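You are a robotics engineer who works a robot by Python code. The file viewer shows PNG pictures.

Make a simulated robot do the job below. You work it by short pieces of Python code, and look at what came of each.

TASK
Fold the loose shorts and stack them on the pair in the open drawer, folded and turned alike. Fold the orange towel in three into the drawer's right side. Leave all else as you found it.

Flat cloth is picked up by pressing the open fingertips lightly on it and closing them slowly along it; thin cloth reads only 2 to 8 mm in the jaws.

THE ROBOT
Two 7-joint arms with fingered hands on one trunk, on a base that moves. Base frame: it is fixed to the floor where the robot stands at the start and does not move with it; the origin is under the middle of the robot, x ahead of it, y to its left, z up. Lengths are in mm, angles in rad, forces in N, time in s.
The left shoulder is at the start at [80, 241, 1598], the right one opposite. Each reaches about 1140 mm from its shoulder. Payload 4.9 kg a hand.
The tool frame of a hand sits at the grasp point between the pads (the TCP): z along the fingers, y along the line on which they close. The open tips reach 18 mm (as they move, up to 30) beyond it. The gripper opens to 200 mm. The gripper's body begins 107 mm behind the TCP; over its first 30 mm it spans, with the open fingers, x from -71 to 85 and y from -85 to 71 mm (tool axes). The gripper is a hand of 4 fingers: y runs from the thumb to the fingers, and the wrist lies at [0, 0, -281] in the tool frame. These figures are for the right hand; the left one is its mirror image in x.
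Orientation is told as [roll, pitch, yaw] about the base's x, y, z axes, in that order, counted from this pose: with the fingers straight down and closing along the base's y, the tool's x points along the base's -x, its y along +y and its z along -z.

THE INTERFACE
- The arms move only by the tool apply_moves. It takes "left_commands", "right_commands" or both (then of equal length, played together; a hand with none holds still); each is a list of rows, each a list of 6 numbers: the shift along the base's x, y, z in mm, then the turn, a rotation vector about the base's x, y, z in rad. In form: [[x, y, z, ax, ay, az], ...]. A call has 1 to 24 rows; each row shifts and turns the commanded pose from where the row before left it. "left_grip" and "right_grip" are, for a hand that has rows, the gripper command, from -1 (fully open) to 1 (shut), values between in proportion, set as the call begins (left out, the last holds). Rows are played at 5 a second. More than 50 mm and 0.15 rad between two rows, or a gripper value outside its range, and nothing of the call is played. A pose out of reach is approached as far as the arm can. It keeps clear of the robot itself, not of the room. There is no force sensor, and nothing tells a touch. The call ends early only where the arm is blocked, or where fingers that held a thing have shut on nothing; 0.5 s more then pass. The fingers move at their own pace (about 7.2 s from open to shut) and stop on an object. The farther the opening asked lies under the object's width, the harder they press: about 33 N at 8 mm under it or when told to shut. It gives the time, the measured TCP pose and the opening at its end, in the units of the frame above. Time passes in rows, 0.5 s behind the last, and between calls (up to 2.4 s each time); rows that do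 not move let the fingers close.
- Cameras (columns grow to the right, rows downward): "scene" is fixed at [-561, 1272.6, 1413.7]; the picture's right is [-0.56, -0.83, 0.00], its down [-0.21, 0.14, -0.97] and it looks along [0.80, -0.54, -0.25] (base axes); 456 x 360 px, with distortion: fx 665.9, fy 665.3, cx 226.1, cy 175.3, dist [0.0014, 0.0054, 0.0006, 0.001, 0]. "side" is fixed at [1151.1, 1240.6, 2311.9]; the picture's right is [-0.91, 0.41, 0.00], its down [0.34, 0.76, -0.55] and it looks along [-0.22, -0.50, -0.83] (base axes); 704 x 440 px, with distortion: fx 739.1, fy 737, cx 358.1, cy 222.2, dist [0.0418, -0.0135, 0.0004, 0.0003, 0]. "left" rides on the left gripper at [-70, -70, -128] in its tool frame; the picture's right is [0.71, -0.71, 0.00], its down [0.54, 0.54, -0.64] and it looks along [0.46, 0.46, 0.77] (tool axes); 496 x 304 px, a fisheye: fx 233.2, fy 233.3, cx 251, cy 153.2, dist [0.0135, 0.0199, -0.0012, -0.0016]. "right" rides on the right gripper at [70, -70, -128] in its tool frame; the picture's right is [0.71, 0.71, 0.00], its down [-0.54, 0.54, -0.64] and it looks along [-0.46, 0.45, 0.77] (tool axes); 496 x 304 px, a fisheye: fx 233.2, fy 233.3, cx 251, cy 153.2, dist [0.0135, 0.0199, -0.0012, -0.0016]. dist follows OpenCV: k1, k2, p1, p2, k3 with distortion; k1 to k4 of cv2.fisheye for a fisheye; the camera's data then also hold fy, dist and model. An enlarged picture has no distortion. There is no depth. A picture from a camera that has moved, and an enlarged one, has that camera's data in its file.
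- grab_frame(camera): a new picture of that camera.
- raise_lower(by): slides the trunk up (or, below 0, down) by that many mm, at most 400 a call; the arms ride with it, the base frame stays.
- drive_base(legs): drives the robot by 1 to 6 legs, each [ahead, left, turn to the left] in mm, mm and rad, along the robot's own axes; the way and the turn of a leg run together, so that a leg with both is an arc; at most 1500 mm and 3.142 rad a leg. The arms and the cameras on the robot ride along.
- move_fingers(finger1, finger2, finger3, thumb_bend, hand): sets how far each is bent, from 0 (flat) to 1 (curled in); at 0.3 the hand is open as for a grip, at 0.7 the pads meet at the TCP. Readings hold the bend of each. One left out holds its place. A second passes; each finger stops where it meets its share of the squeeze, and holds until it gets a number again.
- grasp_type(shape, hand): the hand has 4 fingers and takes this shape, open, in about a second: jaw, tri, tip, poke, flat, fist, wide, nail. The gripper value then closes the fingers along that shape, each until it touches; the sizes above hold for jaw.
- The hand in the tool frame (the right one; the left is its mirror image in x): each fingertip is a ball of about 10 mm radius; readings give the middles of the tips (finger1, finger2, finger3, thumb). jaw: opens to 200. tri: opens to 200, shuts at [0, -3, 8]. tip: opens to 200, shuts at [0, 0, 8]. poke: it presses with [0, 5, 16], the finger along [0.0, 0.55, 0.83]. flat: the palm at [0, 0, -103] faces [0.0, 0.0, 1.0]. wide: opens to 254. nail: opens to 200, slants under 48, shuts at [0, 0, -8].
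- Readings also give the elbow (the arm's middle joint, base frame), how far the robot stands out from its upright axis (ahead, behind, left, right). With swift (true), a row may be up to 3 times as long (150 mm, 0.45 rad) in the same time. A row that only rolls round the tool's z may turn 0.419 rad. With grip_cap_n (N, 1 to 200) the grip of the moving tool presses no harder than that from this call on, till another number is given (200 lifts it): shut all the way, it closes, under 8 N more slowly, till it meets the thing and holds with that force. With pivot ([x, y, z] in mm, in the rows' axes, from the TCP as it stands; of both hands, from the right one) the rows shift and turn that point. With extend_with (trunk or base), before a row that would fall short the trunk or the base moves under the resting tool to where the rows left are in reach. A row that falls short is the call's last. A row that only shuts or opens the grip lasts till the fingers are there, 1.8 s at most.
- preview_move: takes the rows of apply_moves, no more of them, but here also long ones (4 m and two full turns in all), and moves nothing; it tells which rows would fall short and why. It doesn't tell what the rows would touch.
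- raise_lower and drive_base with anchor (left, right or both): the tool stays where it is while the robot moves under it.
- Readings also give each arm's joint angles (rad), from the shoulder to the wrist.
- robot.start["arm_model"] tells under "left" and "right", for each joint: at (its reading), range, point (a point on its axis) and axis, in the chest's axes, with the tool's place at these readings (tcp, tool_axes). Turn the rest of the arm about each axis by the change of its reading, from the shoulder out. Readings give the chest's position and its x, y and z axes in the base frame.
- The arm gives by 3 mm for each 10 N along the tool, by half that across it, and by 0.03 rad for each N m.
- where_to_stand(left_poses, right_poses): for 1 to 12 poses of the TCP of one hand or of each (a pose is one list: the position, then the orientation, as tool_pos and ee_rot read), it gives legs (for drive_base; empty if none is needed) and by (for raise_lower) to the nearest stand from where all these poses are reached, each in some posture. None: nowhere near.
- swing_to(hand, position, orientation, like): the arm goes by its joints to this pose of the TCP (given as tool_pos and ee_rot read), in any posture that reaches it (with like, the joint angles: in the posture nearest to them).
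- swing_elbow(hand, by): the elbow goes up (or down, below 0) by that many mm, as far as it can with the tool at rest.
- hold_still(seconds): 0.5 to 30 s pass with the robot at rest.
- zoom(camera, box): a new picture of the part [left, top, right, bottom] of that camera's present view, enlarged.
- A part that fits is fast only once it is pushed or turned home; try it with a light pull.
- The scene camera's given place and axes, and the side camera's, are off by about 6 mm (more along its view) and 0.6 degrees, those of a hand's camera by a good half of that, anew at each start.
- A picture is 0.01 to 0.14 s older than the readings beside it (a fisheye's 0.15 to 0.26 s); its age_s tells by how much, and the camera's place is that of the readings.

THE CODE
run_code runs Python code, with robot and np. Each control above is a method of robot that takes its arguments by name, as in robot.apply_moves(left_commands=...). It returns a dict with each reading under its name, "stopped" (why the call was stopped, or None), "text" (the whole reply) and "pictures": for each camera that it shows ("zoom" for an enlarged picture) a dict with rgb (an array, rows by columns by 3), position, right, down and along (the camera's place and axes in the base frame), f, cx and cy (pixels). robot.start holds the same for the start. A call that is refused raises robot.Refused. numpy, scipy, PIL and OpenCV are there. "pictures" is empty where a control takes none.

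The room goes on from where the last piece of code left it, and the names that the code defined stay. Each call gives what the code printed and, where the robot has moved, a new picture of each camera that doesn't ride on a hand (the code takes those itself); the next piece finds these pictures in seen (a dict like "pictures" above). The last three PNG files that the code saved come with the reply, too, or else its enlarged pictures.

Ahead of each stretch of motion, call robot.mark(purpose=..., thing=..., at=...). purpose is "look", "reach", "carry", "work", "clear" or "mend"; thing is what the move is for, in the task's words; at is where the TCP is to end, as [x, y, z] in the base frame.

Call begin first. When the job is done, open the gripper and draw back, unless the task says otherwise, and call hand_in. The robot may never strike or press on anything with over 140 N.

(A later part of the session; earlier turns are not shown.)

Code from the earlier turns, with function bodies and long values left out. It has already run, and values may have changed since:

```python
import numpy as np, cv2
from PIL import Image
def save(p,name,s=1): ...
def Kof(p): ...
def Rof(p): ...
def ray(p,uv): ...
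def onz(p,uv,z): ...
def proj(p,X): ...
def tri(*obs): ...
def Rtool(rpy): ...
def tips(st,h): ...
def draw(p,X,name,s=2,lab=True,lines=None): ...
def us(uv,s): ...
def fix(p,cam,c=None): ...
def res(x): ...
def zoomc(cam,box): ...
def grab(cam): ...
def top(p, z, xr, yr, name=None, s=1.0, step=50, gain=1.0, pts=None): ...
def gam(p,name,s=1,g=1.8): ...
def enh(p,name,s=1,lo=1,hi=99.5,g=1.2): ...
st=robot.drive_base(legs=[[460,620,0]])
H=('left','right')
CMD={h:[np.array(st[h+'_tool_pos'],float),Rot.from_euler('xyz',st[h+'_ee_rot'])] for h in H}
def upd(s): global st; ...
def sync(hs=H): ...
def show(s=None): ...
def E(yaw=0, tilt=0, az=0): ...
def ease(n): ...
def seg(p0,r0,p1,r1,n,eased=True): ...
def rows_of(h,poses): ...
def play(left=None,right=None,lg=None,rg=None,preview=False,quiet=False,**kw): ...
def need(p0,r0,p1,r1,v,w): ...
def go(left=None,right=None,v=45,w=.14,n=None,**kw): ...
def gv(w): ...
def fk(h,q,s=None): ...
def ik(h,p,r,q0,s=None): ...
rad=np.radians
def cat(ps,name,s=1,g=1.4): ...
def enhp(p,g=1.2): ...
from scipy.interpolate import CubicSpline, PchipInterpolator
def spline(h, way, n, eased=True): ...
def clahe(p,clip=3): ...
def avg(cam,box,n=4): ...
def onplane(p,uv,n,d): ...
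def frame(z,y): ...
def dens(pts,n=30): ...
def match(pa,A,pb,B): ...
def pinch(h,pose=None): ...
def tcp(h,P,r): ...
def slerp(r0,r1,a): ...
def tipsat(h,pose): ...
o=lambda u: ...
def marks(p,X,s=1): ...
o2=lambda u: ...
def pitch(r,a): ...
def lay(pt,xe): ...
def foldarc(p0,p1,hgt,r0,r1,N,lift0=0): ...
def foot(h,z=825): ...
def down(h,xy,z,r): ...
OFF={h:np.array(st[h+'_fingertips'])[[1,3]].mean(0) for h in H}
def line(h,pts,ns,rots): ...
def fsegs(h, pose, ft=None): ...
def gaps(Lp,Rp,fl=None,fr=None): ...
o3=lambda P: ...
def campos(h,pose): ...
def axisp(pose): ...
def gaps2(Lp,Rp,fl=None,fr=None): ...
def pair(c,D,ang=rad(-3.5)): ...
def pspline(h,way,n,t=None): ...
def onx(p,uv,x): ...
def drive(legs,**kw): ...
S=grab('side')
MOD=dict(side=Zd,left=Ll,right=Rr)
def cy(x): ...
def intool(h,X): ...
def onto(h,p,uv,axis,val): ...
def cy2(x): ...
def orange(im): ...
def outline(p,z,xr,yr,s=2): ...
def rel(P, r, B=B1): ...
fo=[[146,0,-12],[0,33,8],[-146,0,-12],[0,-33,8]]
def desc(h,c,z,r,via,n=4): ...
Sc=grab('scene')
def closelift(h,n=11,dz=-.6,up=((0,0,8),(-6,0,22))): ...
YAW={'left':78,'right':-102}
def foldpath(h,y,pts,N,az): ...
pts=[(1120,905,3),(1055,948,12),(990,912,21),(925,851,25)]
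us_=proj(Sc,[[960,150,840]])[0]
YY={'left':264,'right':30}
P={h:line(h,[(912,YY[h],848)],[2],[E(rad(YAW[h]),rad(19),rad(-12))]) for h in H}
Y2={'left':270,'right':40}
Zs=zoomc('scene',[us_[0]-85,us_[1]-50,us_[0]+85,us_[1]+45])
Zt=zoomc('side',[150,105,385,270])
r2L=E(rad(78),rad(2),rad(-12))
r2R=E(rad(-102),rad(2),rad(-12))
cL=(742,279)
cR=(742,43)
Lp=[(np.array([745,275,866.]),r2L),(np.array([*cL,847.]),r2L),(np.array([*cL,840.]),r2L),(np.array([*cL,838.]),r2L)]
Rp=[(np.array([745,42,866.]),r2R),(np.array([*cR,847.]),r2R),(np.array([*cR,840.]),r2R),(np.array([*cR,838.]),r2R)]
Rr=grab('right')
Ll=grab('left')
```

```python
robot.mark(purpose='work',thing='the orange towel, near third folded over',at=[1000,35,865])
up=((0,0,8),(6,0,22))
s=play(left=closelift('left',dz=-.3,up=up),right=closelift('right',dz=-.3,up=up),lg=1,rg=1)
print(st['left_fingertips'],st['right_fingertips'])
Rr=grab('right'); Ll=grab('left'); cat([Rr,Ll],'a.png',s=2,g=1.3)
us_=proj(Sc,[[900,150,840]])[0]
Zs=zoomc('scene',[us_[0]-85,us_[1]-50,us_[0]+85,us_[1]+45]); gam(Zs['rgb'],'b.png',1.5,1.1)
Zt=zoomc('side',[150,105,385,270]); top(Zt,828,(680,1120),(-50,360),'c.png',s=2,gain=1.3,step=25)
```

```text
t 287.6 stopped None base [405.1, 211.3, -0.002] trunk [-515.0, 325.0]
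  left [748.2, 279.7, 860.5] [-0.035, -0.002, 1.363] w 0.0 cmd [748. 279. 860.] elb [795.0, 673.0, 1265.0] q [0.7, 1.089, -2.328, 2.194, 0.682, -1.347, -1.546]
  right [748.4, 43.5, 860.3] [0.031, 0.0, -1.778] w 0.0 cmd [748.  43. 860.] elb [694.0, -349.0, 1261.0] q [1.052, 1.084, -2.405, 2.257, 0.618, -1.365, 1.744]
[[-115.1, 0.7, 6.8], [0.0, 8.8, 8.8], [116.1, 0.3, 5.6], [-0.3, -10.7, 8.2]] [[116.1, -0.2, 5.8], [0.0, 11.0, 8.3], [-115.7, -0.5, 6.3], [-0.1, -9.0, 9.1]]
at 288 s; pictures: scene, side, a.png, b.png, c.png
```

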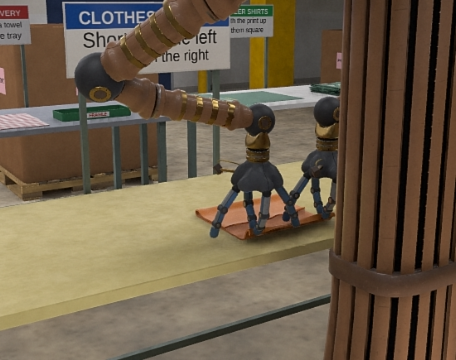

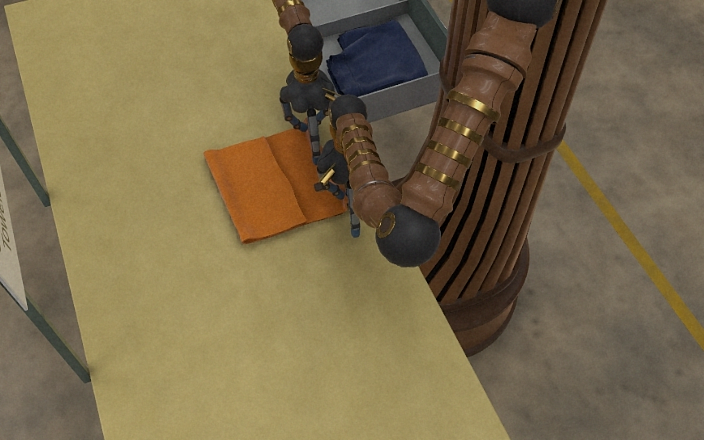

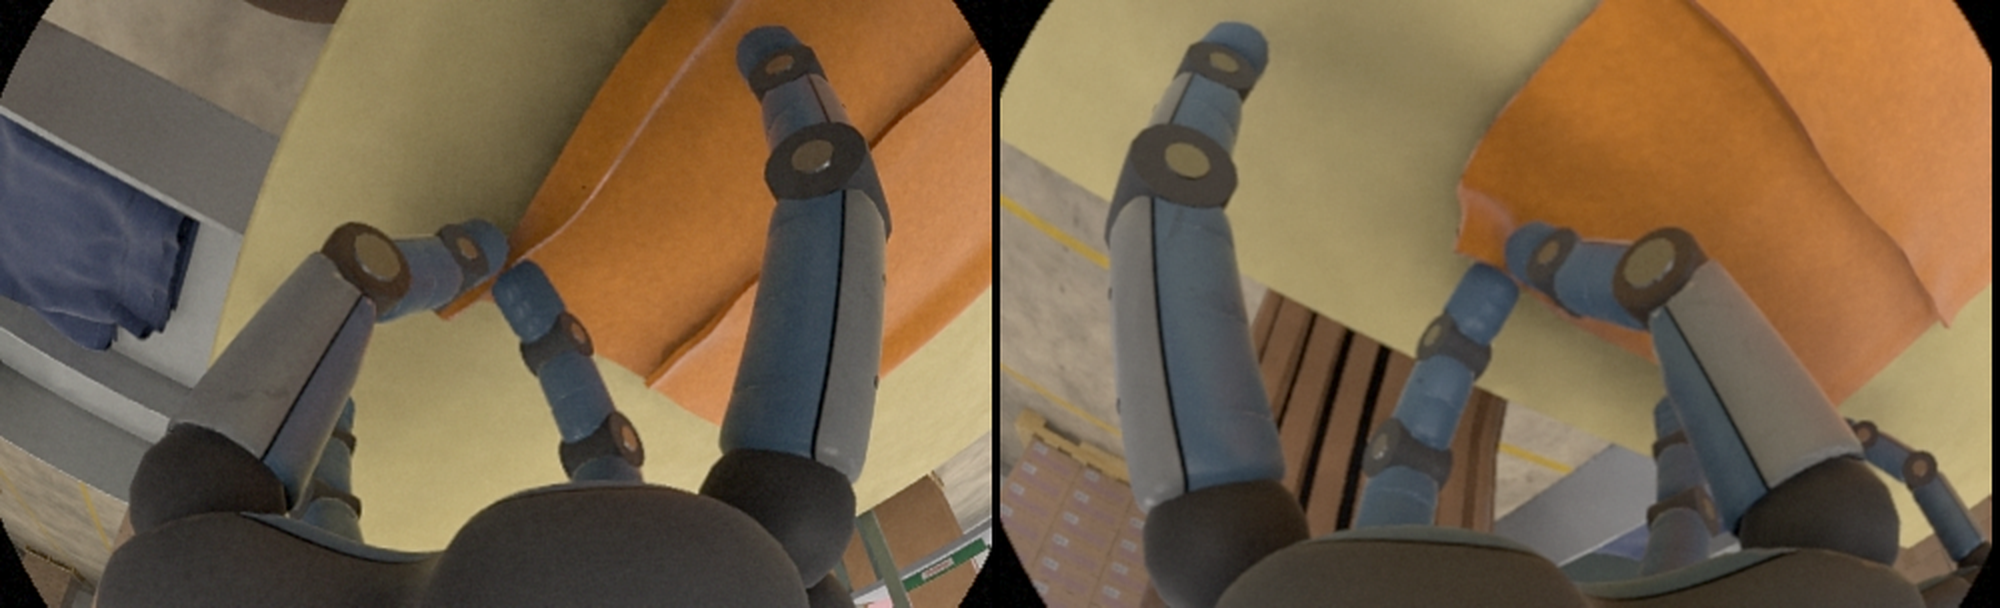

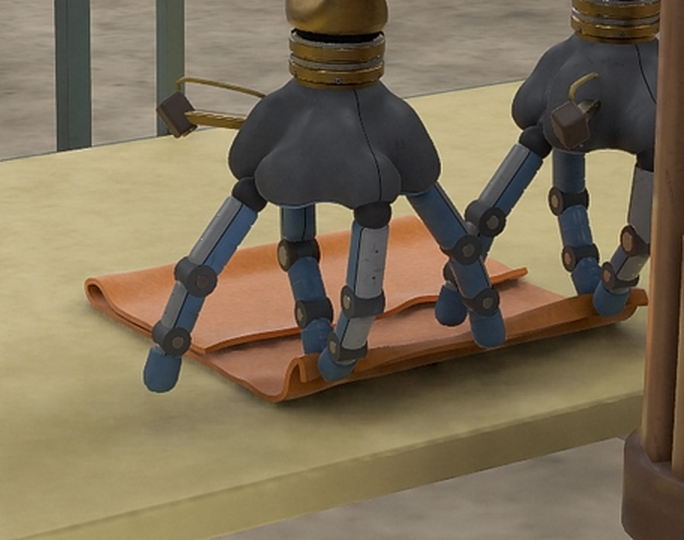

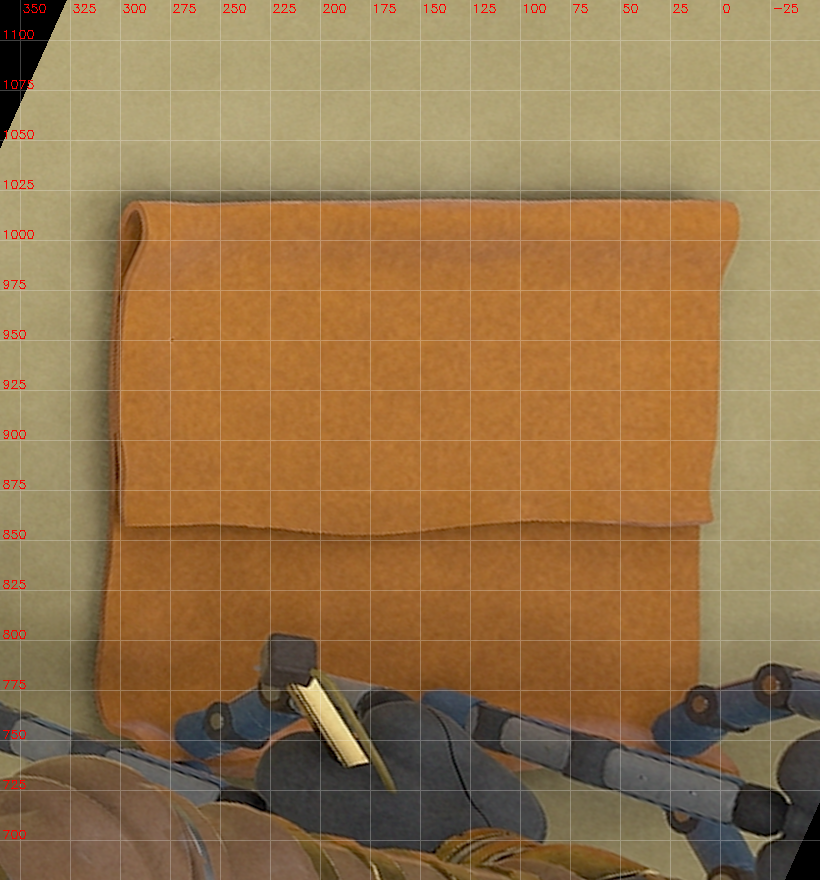

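```python
for h in H: OFF[h]=np.array(st[h+'_fingertips'])[[1,3]].mean(0)
print(pinch('left'),pinch('right'))
def foldpath2(h,pts,N,az):
    return pspline(h,[((x,y,z),E(rad(YAW[h]),rad(t),rad(az))) for x,y,z,t in pts],N)
pts=[(805,0,908,2),(866,-2,952,9),(926,-5,918,14),(978,-7,863,16)]
Lp=foldpath2('left',[(x,279.5+dy,z,t) for x,dy,z,t in pts],15,168); Rp=foldpath2('right',[(x,42.5+dy,z,t) for x,dy,z,t in pts],15,168)
print(min(g[0] for g in gaps2(Lp,Rp))); print(tipsat('left',Lp[-1]).round(),tipsat('right',Rp[-1]).round())
s=play(left=Lp,right=Rp)
print(st['left_fingertips'],st['right_fingertips'])
Rr=grab('right'); Ll=grab('left'); cat([Rr,Ll],'a.png',s=2,g=1.3)
us_=proj(Sc,[[940,230,840]])[0]
Zs=zoomc('scene',[us_[0]-50,us_[1]-35,us_[0]+65,us_[1]+25]); gam(Zs['rgb'],'b.png',2,1.1)
Zt=zoomc('side',[170,105,355,260]); top(Zt,830,(780,1100),(-50,360),'c.png',s=2,gain=1.3,step=25)
```

```text
[749.25002421 278.88765024 851.53833249] [749.26414683  42.68018027 851.3401993 ]
48
[[1001.  385.  865.]
 [ 969.  274.  865.]
 [ 953.  159.  866.]
 [ 987.  271.  861.]] [[1002.  149.  866.]
 [ 988.   34.  861.]
 [ 953.  -77.  866.]
 [ 968.   37.  865.]]
t 291.4 stopped None base [405.1, 211.3, -0.002] trunk [-515.0, 325.0]
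  left [979.5, 272.0, 871.0] [0.276, 0.002, 1.361] w 0.0 cmd [979.4 272.1 871.4] elb [863.0, 592.0, 1305.0] q [0.454, 1.159, -1.92, 1.468, 1.395, -1.372, -2.251]
  right [979.7, 35.5, 871.5] [-0.281, 0.002, -1.777] w 0.0 cmd [979.4  35.3 871.6] elb [797.0, -275.0, 1290.0] q [0.754, 1.119, -1.913, 1.555, 1.36, -1.374, 1.096]
[[-115.1, 0.7, 6.8], [0.6, 9.1, 8.3], [116.1, 0.3, 5.6], [0.0, -9.5, 7.7]] [[116.1, -0.2, 5.8], [0.0, 11.0, 8.3], [-115.7, -0.5, 6.3], [-0.1, -9.0, 9.1]]
at 293 s; pictures: scene, side, a.png, b.png, c.png
```

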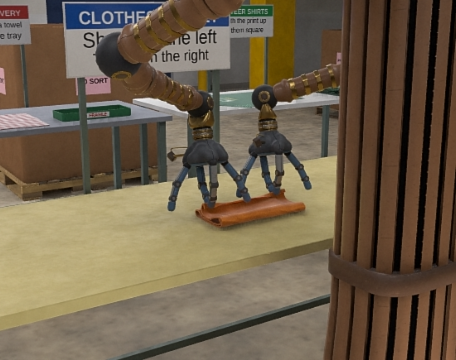

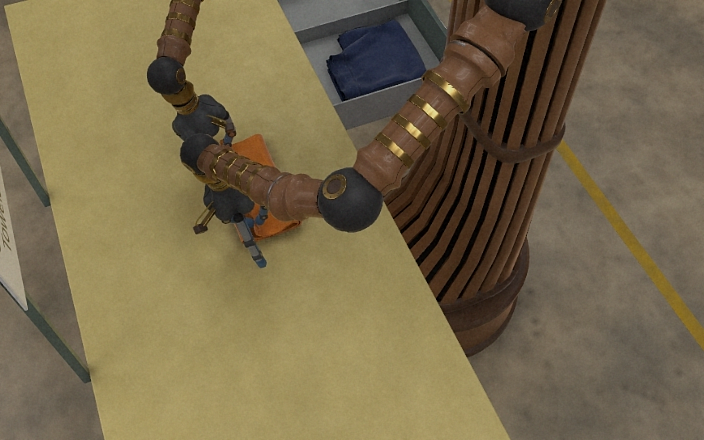

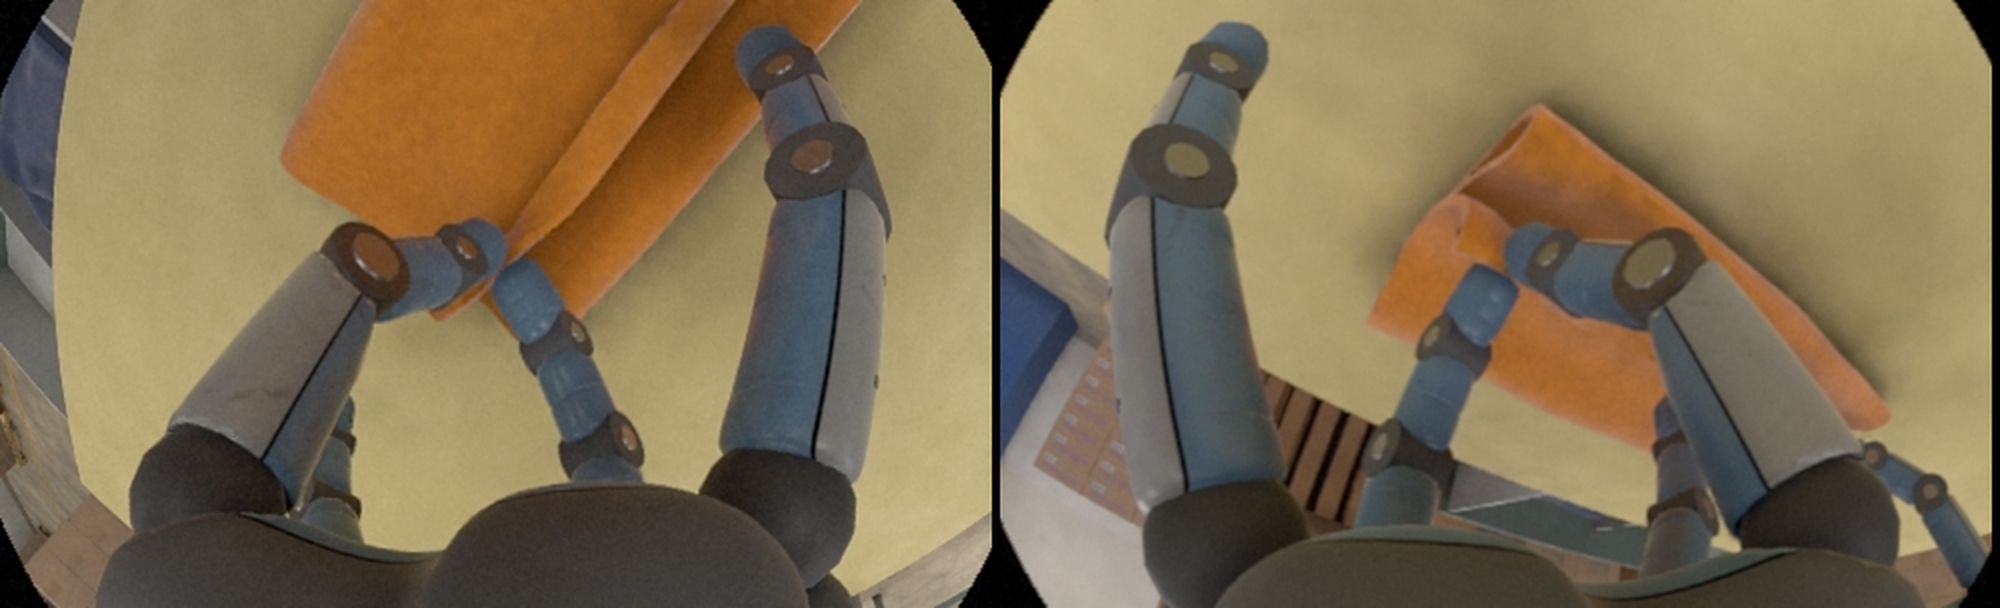

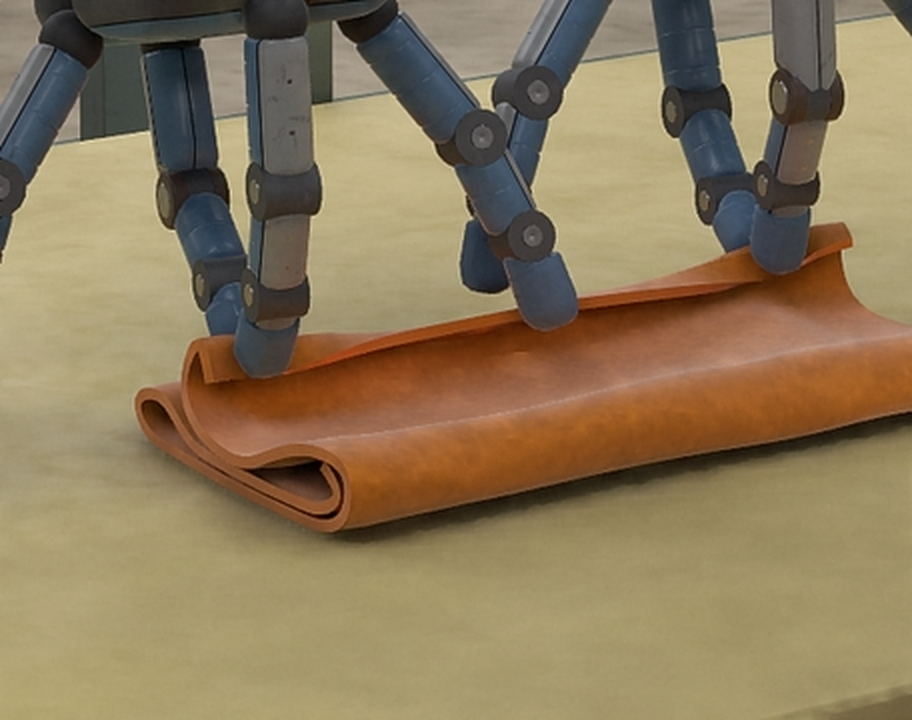

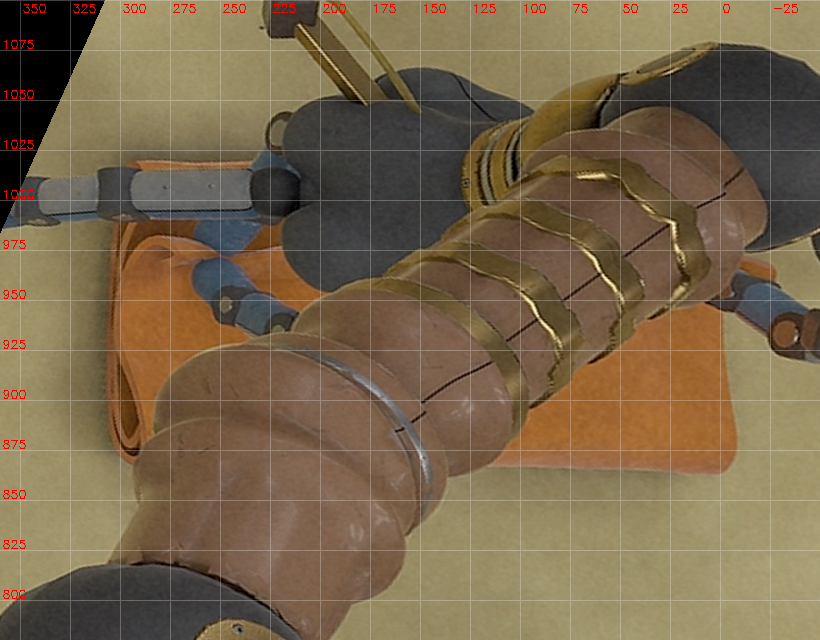

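```python
P={}
Y3={'left':262,'right':49}
for h in H:
    p,r=CMD[h]; R_=lambda t,y=0:E(rad(YAW[h]+y),rad(t),rad(168))
    dy=Y3[h]-p[1]
    P[h]=[(p+[3,0,0],r),(p+[6,0,-1],r),(p+[10,0,-2],R_(14)),(p+[22,0,-3],R_(11)),(p+[40,dy*.2,-4],R_(8,-1)),(p+[58,dy*.5,-3],R_(7,-2)),(p+[66,dy*.8,3],R_(7,-3)),(p+[60,dy,10],R_(7,-3))]
print([tipsat('right',q)[[1,3],2].round() for q in P['right']]); f5=[[146,0,-12],[0,36,8],[-146,0,-12],[0,-36,8]]; print(gaps2(P['left'],P['right'],f5,f5))
s=play(left=P['left'],right=P['right'],lg=gv(52),rg=gv(52))
Rr=grab('right'); Ll=grab('left'); cat([Rr,Ll],'a.png',s=2,g=1.3)
Zs=zoomc('scene',[us_[0]-50,us_[1]-35,us_[0]+85,us_[1]+25]); gam(Zs['rgb'],'b.png',2,1.1)
a=top([Ll],838,(820,1080),(-40,350),s=1.8); b=top([Rr],838,(820,1080),(-40,350),s=1.8)
top([Ll],838,(820,1080),(-40,350),'l.png',s=1.8,step=25,gain=1.2); top([Rr],838,(820,1080),(-40,350),'r.png',s=1.8,step=25,gain=1.2)
cat([np.array(Image.open('l.png')),np.array(Image.open('r.png'))],'c.png',1,1)
import os; os.remove('l.png'); os.remove('r.png')
```

```text
[array([861., 865.]), array([860., 864.]), array([859., 863.]), array([858., 861.]), array([858., 860.]), array([859., 861.]), array([865., 867.]), array([872., 874.])]
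[(47, 103, 163, 236), (47, 103, 163, 236), (48, 102, 163, 237), (49, 100, 163, 237), (52, 94, 157, 232), (54, 88, 149, 225), (56, 82, 141, 218), (55, 79, 137, 213)]
t 297.1 stopped None base [405.1, 211.3, -0.002] trunk [-515.0, 325.0]
  left [1039.5, 262.3, 881.2] [0.12, 0.007, 1.313] w 52.7 cmd [1039.4  262.   881.4] elb [872.0, 586.0, 1321.0] q [0.433, 1.196, -1.904, 1.442, 1.314, -1.286, -2.293]
  right [1039.9, 48.4, 881.6] [-0.122, -0.01, -1.827] w 52.7 cmd [1039.4   49.   881.6] elb [818.0, -257.0, 1303.0] q [0.686, 1.148, -1.881, 1.525, 1.253, -1.319, 1.197]
at 297 s; pictures: scene, side, a.png, b.png, c.png
```

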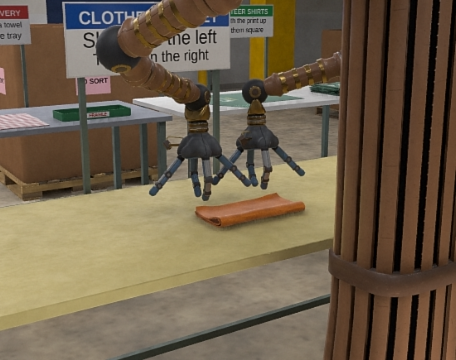

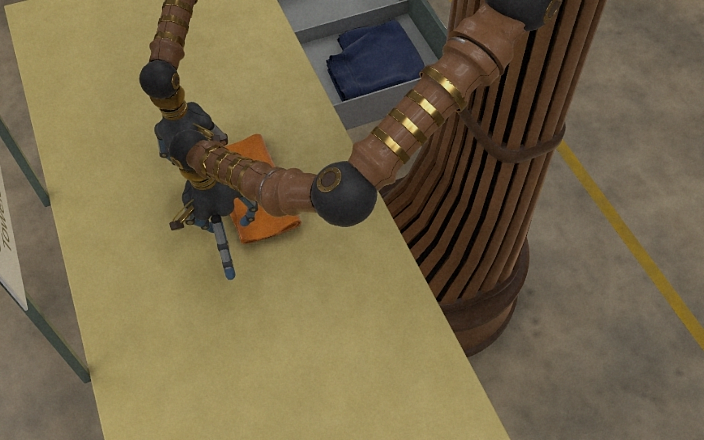

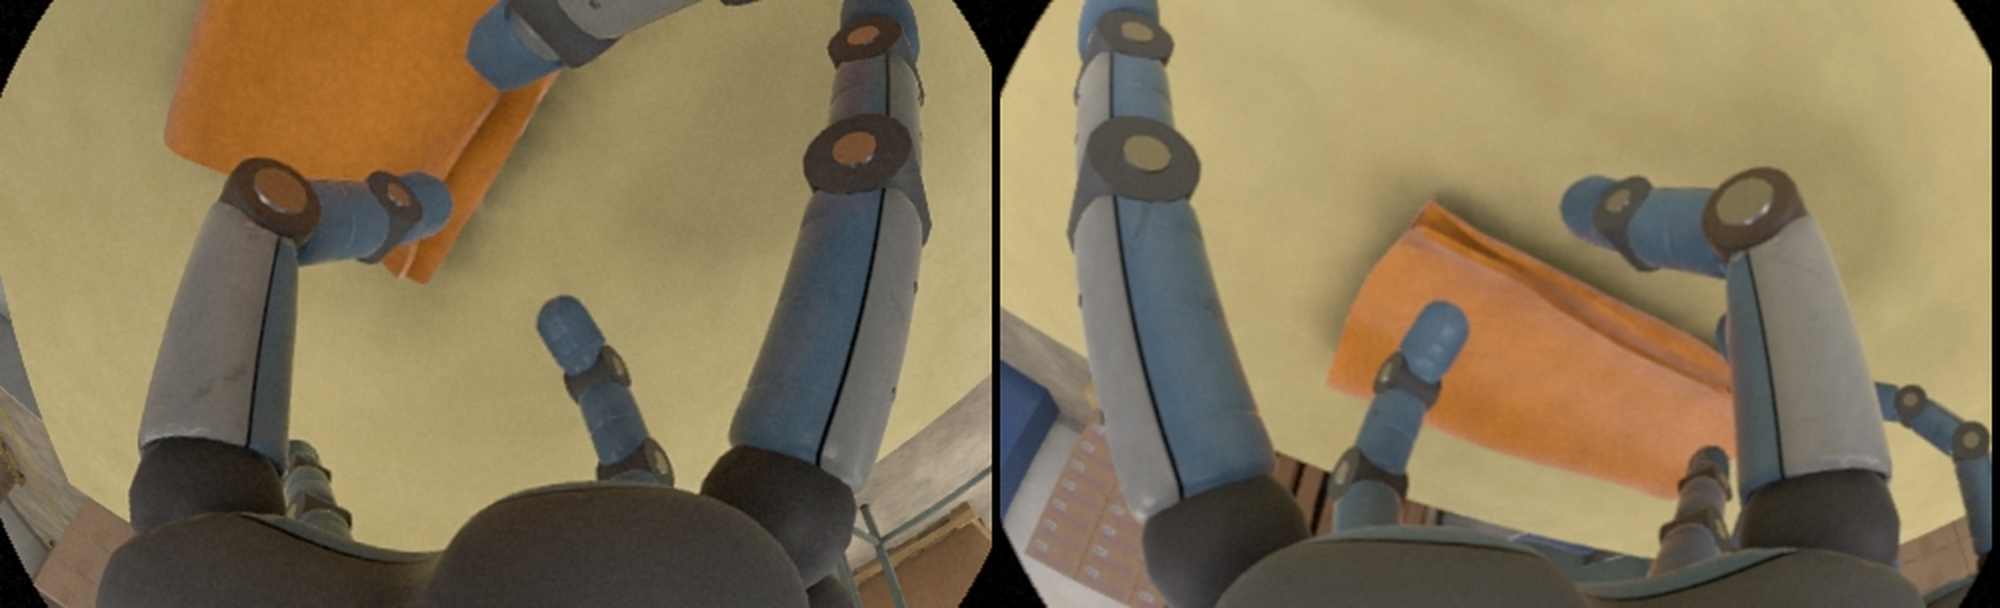

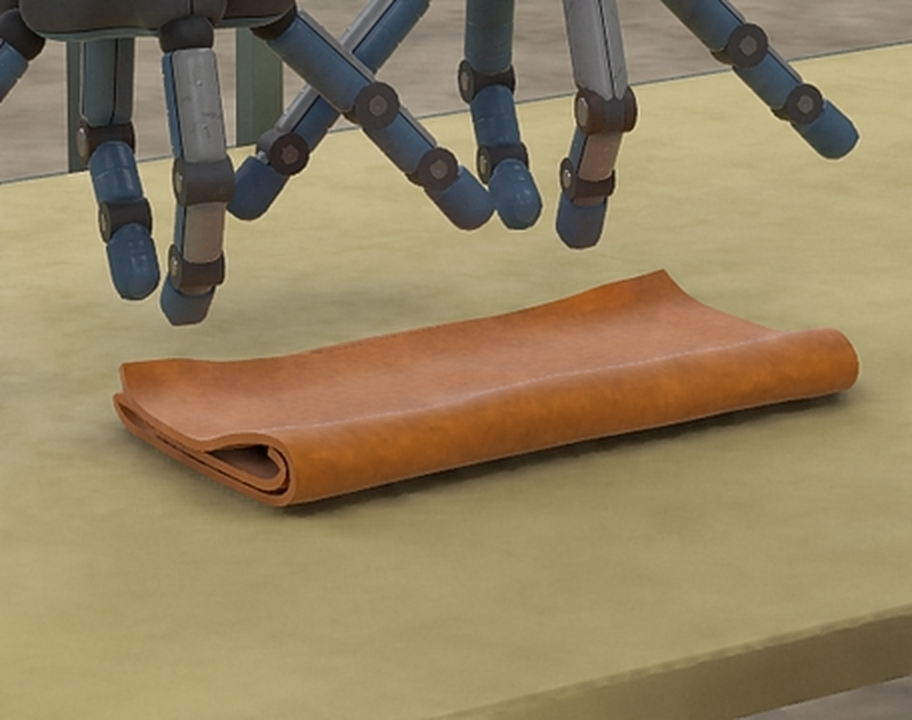

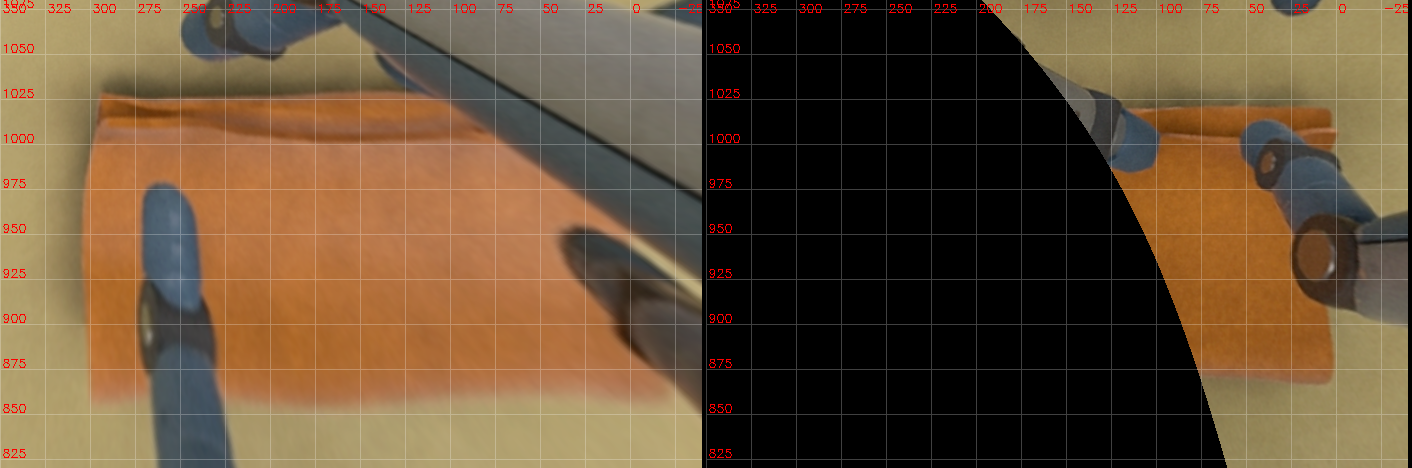

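```python
robot.mark(purpose='reach',thing='the edge of the folded orange towel',at=[1009,41,841])
r3L=E(rad(75),rad(7),rad(165)); r3R=E(rad(-105),rad(7),rad(165))
cL=(1010,247); cR=(1009,41)
def d3(c,r,via): return [(np.array(via,float),r),(np.array([c[0]+1,c[1],864.]),r),(np.array([*c,849.]),r),(np.array([*c,842.5]),r),(np.array([*c,840.3]),r)]
Lp=d3(cL,r3L,(1020,252,877)); Rp=d3(cR,r3R,(1019,44,877))
print(gaps2(Lp,Rp))
s=play(left=Lp,right=Rp)
print(tips(st,'left').round(1),tips(st,'right').round(1))
Rr=grab('right'); Ll=grab('left'); cat([Rr,Ll],'a.png',s=2,g=1.3)
Zs=zoomc('scene',[us_[0]-50,us_[1]-35,us_[0]+85,us_[1]+25]); gam(Zs['rgb'],'b.png',2,1.1)
```

```text
[(53, 77, 132, 208), (52, 76, 130, 206), (52, 76, 130, 206), (52, 76, 130, 206), (52, 76, 130, 206)]
t 298.2 stopped None base [405.2, 211.3, -0.002] trunk [-515.0, 325.0]
  left [1011.2, 247.0, 843.1] [0.119, 0.002, 1.309] w 53.2 cmd [1010.   247.   840.3] elb [864.0, 574.0, 1297.0] q [0.412, 1.138, -1.939, 1.436, 1.255, -1.251, -2.246]
  right [1010.0, 40.9, 842.6] [-0.12, -0.002, -1.836] w 53.4 cmd [1009.    41.   840.3] elb [798.0, -266.0, 1282.0] q [0.733, 1.101, -1.948, 1.548, 1.194, -1.265, 1.22]
[[1050.3  388.   855.5]
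 [ 975.8  256.3  839. ]
 [ 975.2  106.3  856.3]
 [1044.   238.4  830.8]] [[1049.7  181.6  856.1]
 [1042.4   32.1  830.6]
 [ 972.6 -100.1  855.9]
 [ 975.8   50.3  839.5]]
at 298 s; pictures: scene, side, a.png, b.png
```

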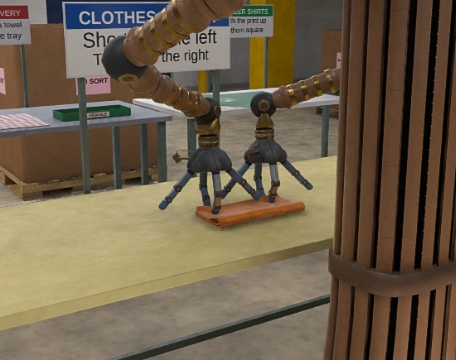

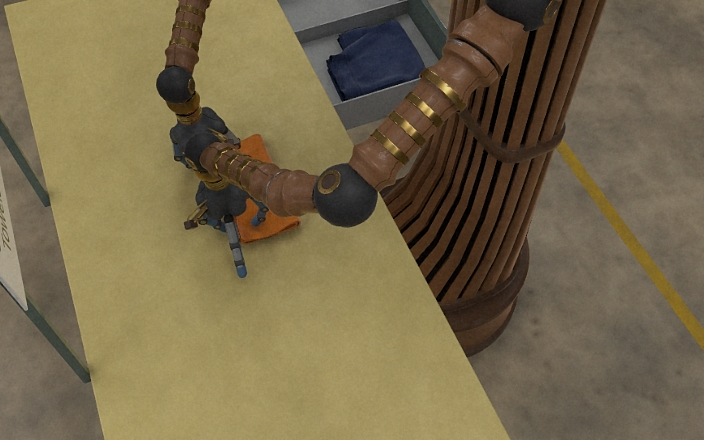

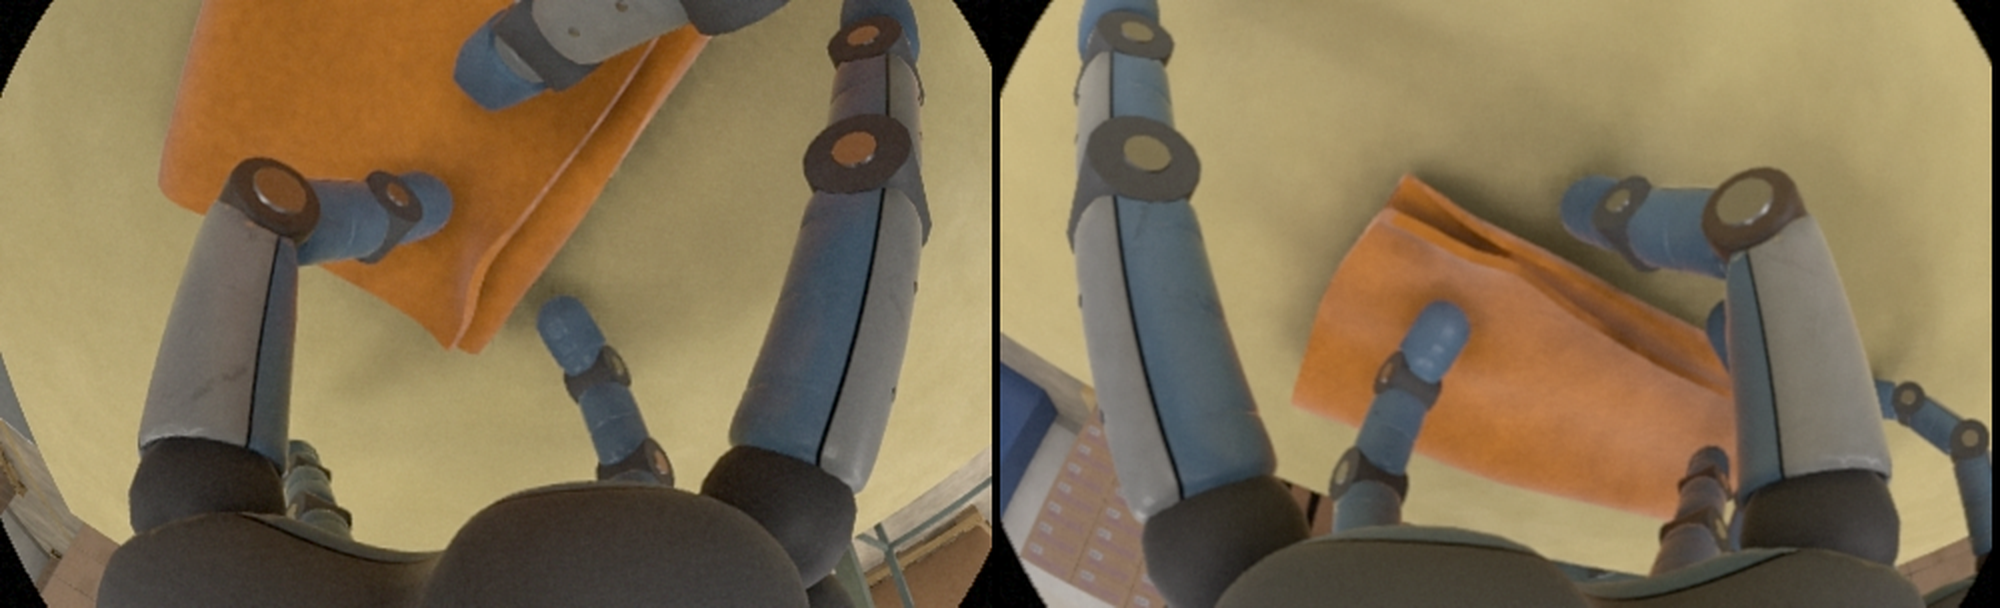

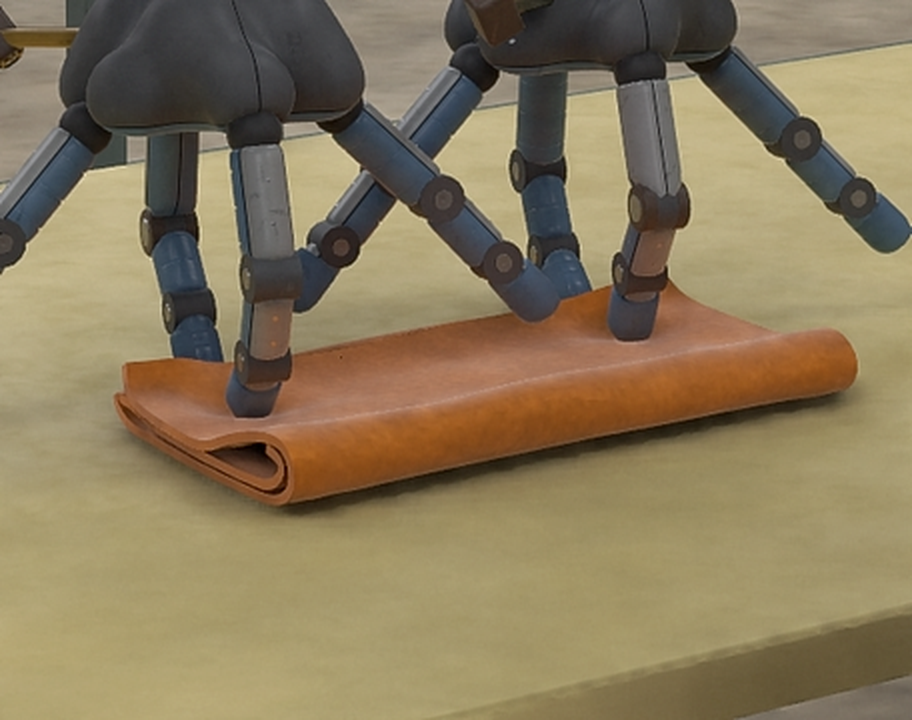

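```python
robot.mark(purpose='carry',thing='the folded orange towel',at=[535,-495,705])
up=((0,0,9),(-4,0,26))
s=play(left=closelift('left',n=12,dz=.6,up=up),right=closelift('right',n=12,dz=.4,up=up),lg=1,rg=1)
print(st['left_fingertips'],st['right_fingertips'])
Rr=grab('right'); Ll=grab('left'); cat([Rr,Ll],'a.png',s=2,g=1.3)
Zs=zoomc('scene',[us_[0]-55,us_[1]-40,us_[0]+80,us_[1]+22]); gam(Zs['rgb'],'b.png',2,1.1)
```

```text
t 304.6 stopped None base [405.1, 211.3, -0.002] trunk [-515.0, 325.0]
  left [1006.5, 246.9, 865.6] [0.12, 0.002, 1.307] w 12.9 cmd [1006.   247.   866.3] elb [868.0, 583.0, 1310.0] q [0.429, 1.171, -1.937, 1.499, 1.271, -1.272, -2.215]
  right [1005.9, 41.5, 867.3] [-0.12, -0.002, -1.836] w 10.9 cmd [1005.    41.   866.3] elb [797.1, -276.0, 1292.0] q [0.754, 1.126, -1.932, 1.613, 1.201, -1.302, 1.248]
[[-115.7, 0.1, 5.7], [1.8, 21.5, 3.3], [115.7, -0.4, 6.9], [-0.1, 0.3, 6.0]] [[115.4, 0.2, 6.1], [1.5, 1.2, 7.6], [-116.0, 0.3, 5.8], [0.0, -21.6, 6.2]]
at 305 s; pictures: scene, side, a.png, b.png
```

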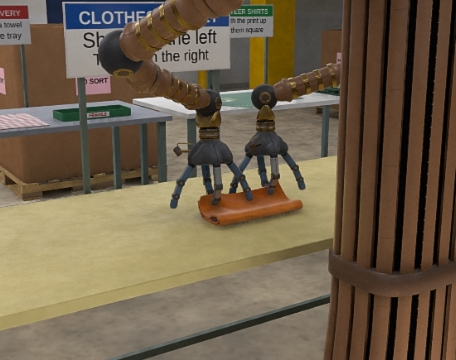

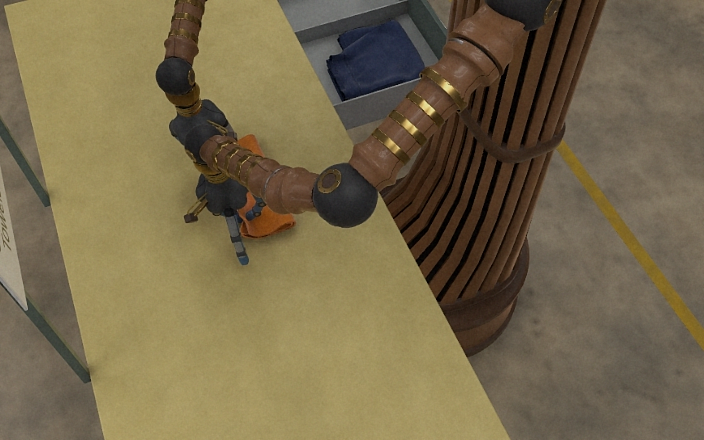

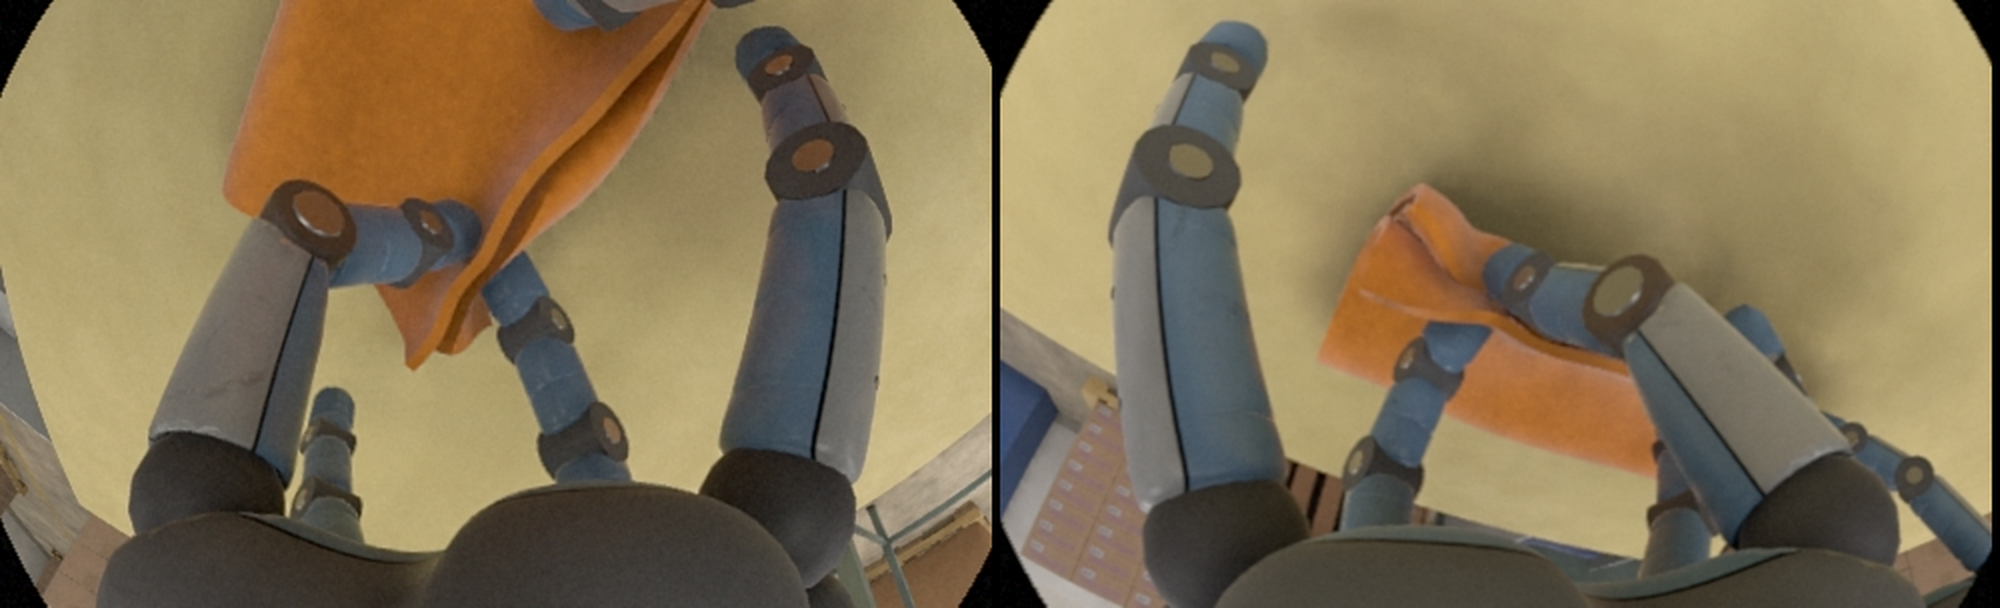

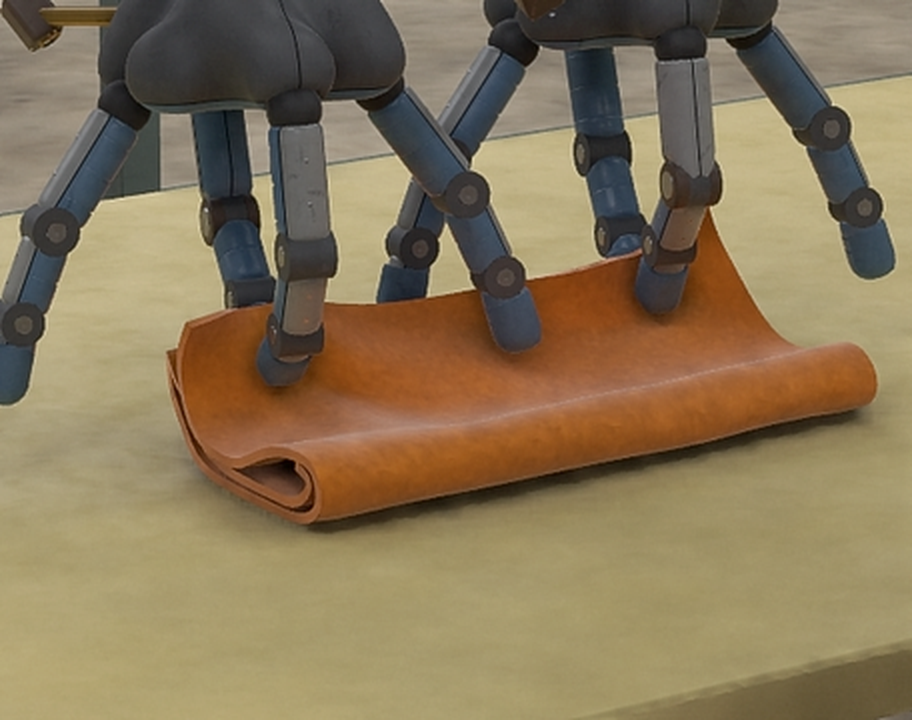

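```python
for h in H: OFF[h]=np.array(st[h+'_fingertips'])[[1,3]].mean(0)
pl,pr=pinch('left'),pinch('right'); D=np.linalg.norm(pl-pr); print(pl,pr,D)
print('pallet',onz(MOD['right'],us([[372,350],[525,425]],2),130).round(), onz(MOD['left'],us([[858,262],[950,160]],2),130).round())
print('boxes',onz(MOD['right'],us([[515,445],[515,490]],2),300).round())
def tw(c,a,D=206,t=0):
    l,r=pair(c,D,rad(a)); return (l,E(rad(75+a),rad(t),rad(165+a))),(r,E(rad(-105+a),rad(t),rad(165+a)))
def twpath(keys,N,tt=None):
    # keys: centre, turn, lean; the pair stays rigid
    pl,pr=pinch('left'),pinch('right'); c0=(pl+pr)/2; d=pl-pr; a0=np.degrees(np.arctan2(-d[0],d[1])); D0=np.linalg.norm(d)
    z=CMD['left'][1].apply([0,0,-1]); t0=np.degrees(np.arcsin(z[0]*np.cos(rad(165+a0))+z[1]*np.sin(rad(165+a0))))
    K=np.array([[*c0,a0,D0,t0]]+[[*k[0],k[1],k[3] if len(k)>3 else D0,k[2]] for k in keys])
    if tt is None: tt=np.r_[0,np.cumsum([max(np.linalg.norm(K[i+1,:3]-K[i,:3]),rad(abs(K[i+1,3]-K[i,3]))*230) for i in range(len(keys))])]
    f=PchipInterpolator(tt,K); L=[];R=[]
    for a in np.minimum(ease(N)*tt[-1],tt[-1]):
        k=f(a); l,r=tw(k[:3],k[3],k[4],k[5]); L.append(tcp('left',*l)); R.append(tcp('right',*r))
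    return L,R
Lp,Rp=twpath([((965,146,925),0,4),((935,150,995),12,0),((890,165,1010),55,0),((872,170,1000),88.3,0)],20)
print(gaps2(Lp,Rp)); print(np.abs(np.array(rows_of('right',Rp))).max(0).round(2),np.array(rows_of('right',Rp))[0].round(3))
play(left=Lp,right=Rp,preview=True)
off=np.array([405+40,211+480,0])
Lq,Rq=twpath([((935,150,995),12,0),((872,170,1000),88.3,0),(np.array([429,-600,820])+off,88.3,0),(np.array([429,-490,705])+off,88.3,0)],24)
play(left=Lq,right=Rq,preview=True)
```

```text
[994.78250796 249.12573318 863.01303624] [994.60286393  44.56236135 860.69449886] 204.5765895258708
pallet [[  551. -1492.   130.]
 [ 1255. -1571.   130.]] [[  315. -1577.   130.]
 [  813. -1623.   130.]]
boxes [[ 1158. -1503.   300.]
 [ 1358. -1811.   300.]]
[(52, 81, 130, 206), (52, 81, 130, 206), (52, 80, 130, 206), (52, 79, 130, 206), (52, 78, 130, 206), (52, 78, 130, 206), (52, 77, 131, 206), (52, 77, 131, 206), (52, 77, 131, 206), (52, 77, 131, 206), (52, 77, 131, 206), (52, 77, 131, 206), (52, 77, 131, 206), (52, 77, 131, 206), (52, 77, 131, 206), (52, 77, 131, 206), (52, 77, 131, 206), (52, 77, 131, 206), (52, 77, 131, 206), (52, 77, 131, 206)]
[1.033e+01 1.166e+01 2.759e+01 1.000e-02 3.000e-02 1.100e-01] [-5.2630e+00 -3.6600e-01  1.1958e+01 -2.0000e-03 -8.0000e-03 -1.0000e-03]
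every row is in reach
left fingertips at the last pose, as now bent (base frame): [[661.0, 218.0, 998.0], [767.0, 164.0, 1000.0], [884.0, 151.0, 999.0], [773.0, 184.0, 998.0]]
right fingertips at the last pose, as now bent (base frame): [[868.0, 210.0, 1001.0], [978.0, 178.0, 1000.0], [1089.0, 143.0, 1002.0], [972.0, 157.0, 1001.0]]
every row is in reach
left fingertips at the last pose, as now bent (base frame): [[663.0, 248.0, 703.0], [769.0, 194.0, 705.0], [886.0, 181.0, 704.0], [775.0, 215.0, 703.0]]
right fingertips at the last pose, as now bent (base frame): [[870.0, 241.0, 706.0], [980.0, 209.0, 705.0], [1092.0, 175.0, 707.0], [974.0, 188.0, 706.0]]
at 305 s; pictures: scene, side
```

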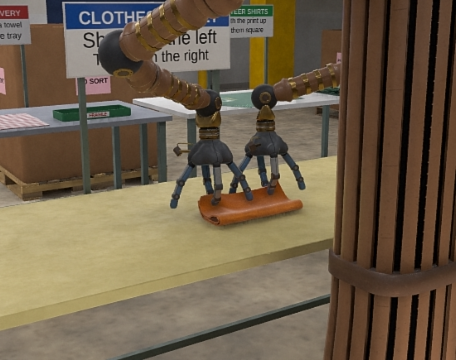

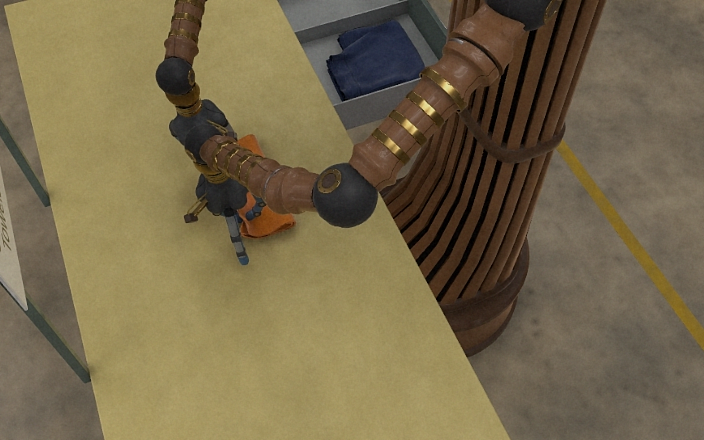

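```python
s=play(left=Lp,right=Rp)
print(st['left_fingertips'],st['right_fingertips'])
Rr=grab('right'); Ll=grab('left'); cat([Rr,Ll],'a.png',s=2,g=1.3)
us_=proj(Sc,[[872,170,950]])[0]
Zs=zoomc('scene',[us_[0]-75,us_[1]-50,us_[0]+75,us_[1]+45]); gam(Zs['rgb'],'b.png',2,1.1)
u=proj(S,[[872,170,950]])[0]; Z=zoomc('side',[u[0]-110,u[1]-70,u[0]+110,u[1]+70]); gam(Z['rgb'],'c.png',1.5,1.2)
```

```text
t 309.0 stopped None base [405.1, 211.3, -0.002] trunk [-515.0, 325.0]
  left [773.3, 184.1, 1004.8] [-0.003, 0.002, 2.85] w 12.8 cmd [ 772.1  183.7 1004.6] elb [825.0, 592.0, 1243.0] q [0.503, 0.995, -1.859, 2.262, 0.946, -1.74, -0.07]
  right [977.2, 177.5, 1007.3] [-0.004, 0.003, -0.29] w 11.2 cmd [ 977.9  176.5 1006.9] elb [885.0, -209.0, 1410.0] q [0.503, 1.405, -1.911, 1.887, 1.299, -1.307, 0.168]
[[-115.7, 0.1, 5.7], [-4.0, 19.5, 4.1], [115.7, -0.4, 6.9], [-0.1, 0.3, 6.0]] [[115.4, 0.2, 6.1], [-6.6, 1.4, 7.0], [-116.0, 0.3, 5.8], [0.0, -21.6, 6.2]]
at 309 s; pictures: scene, side, a.png, b.png, c.png
```

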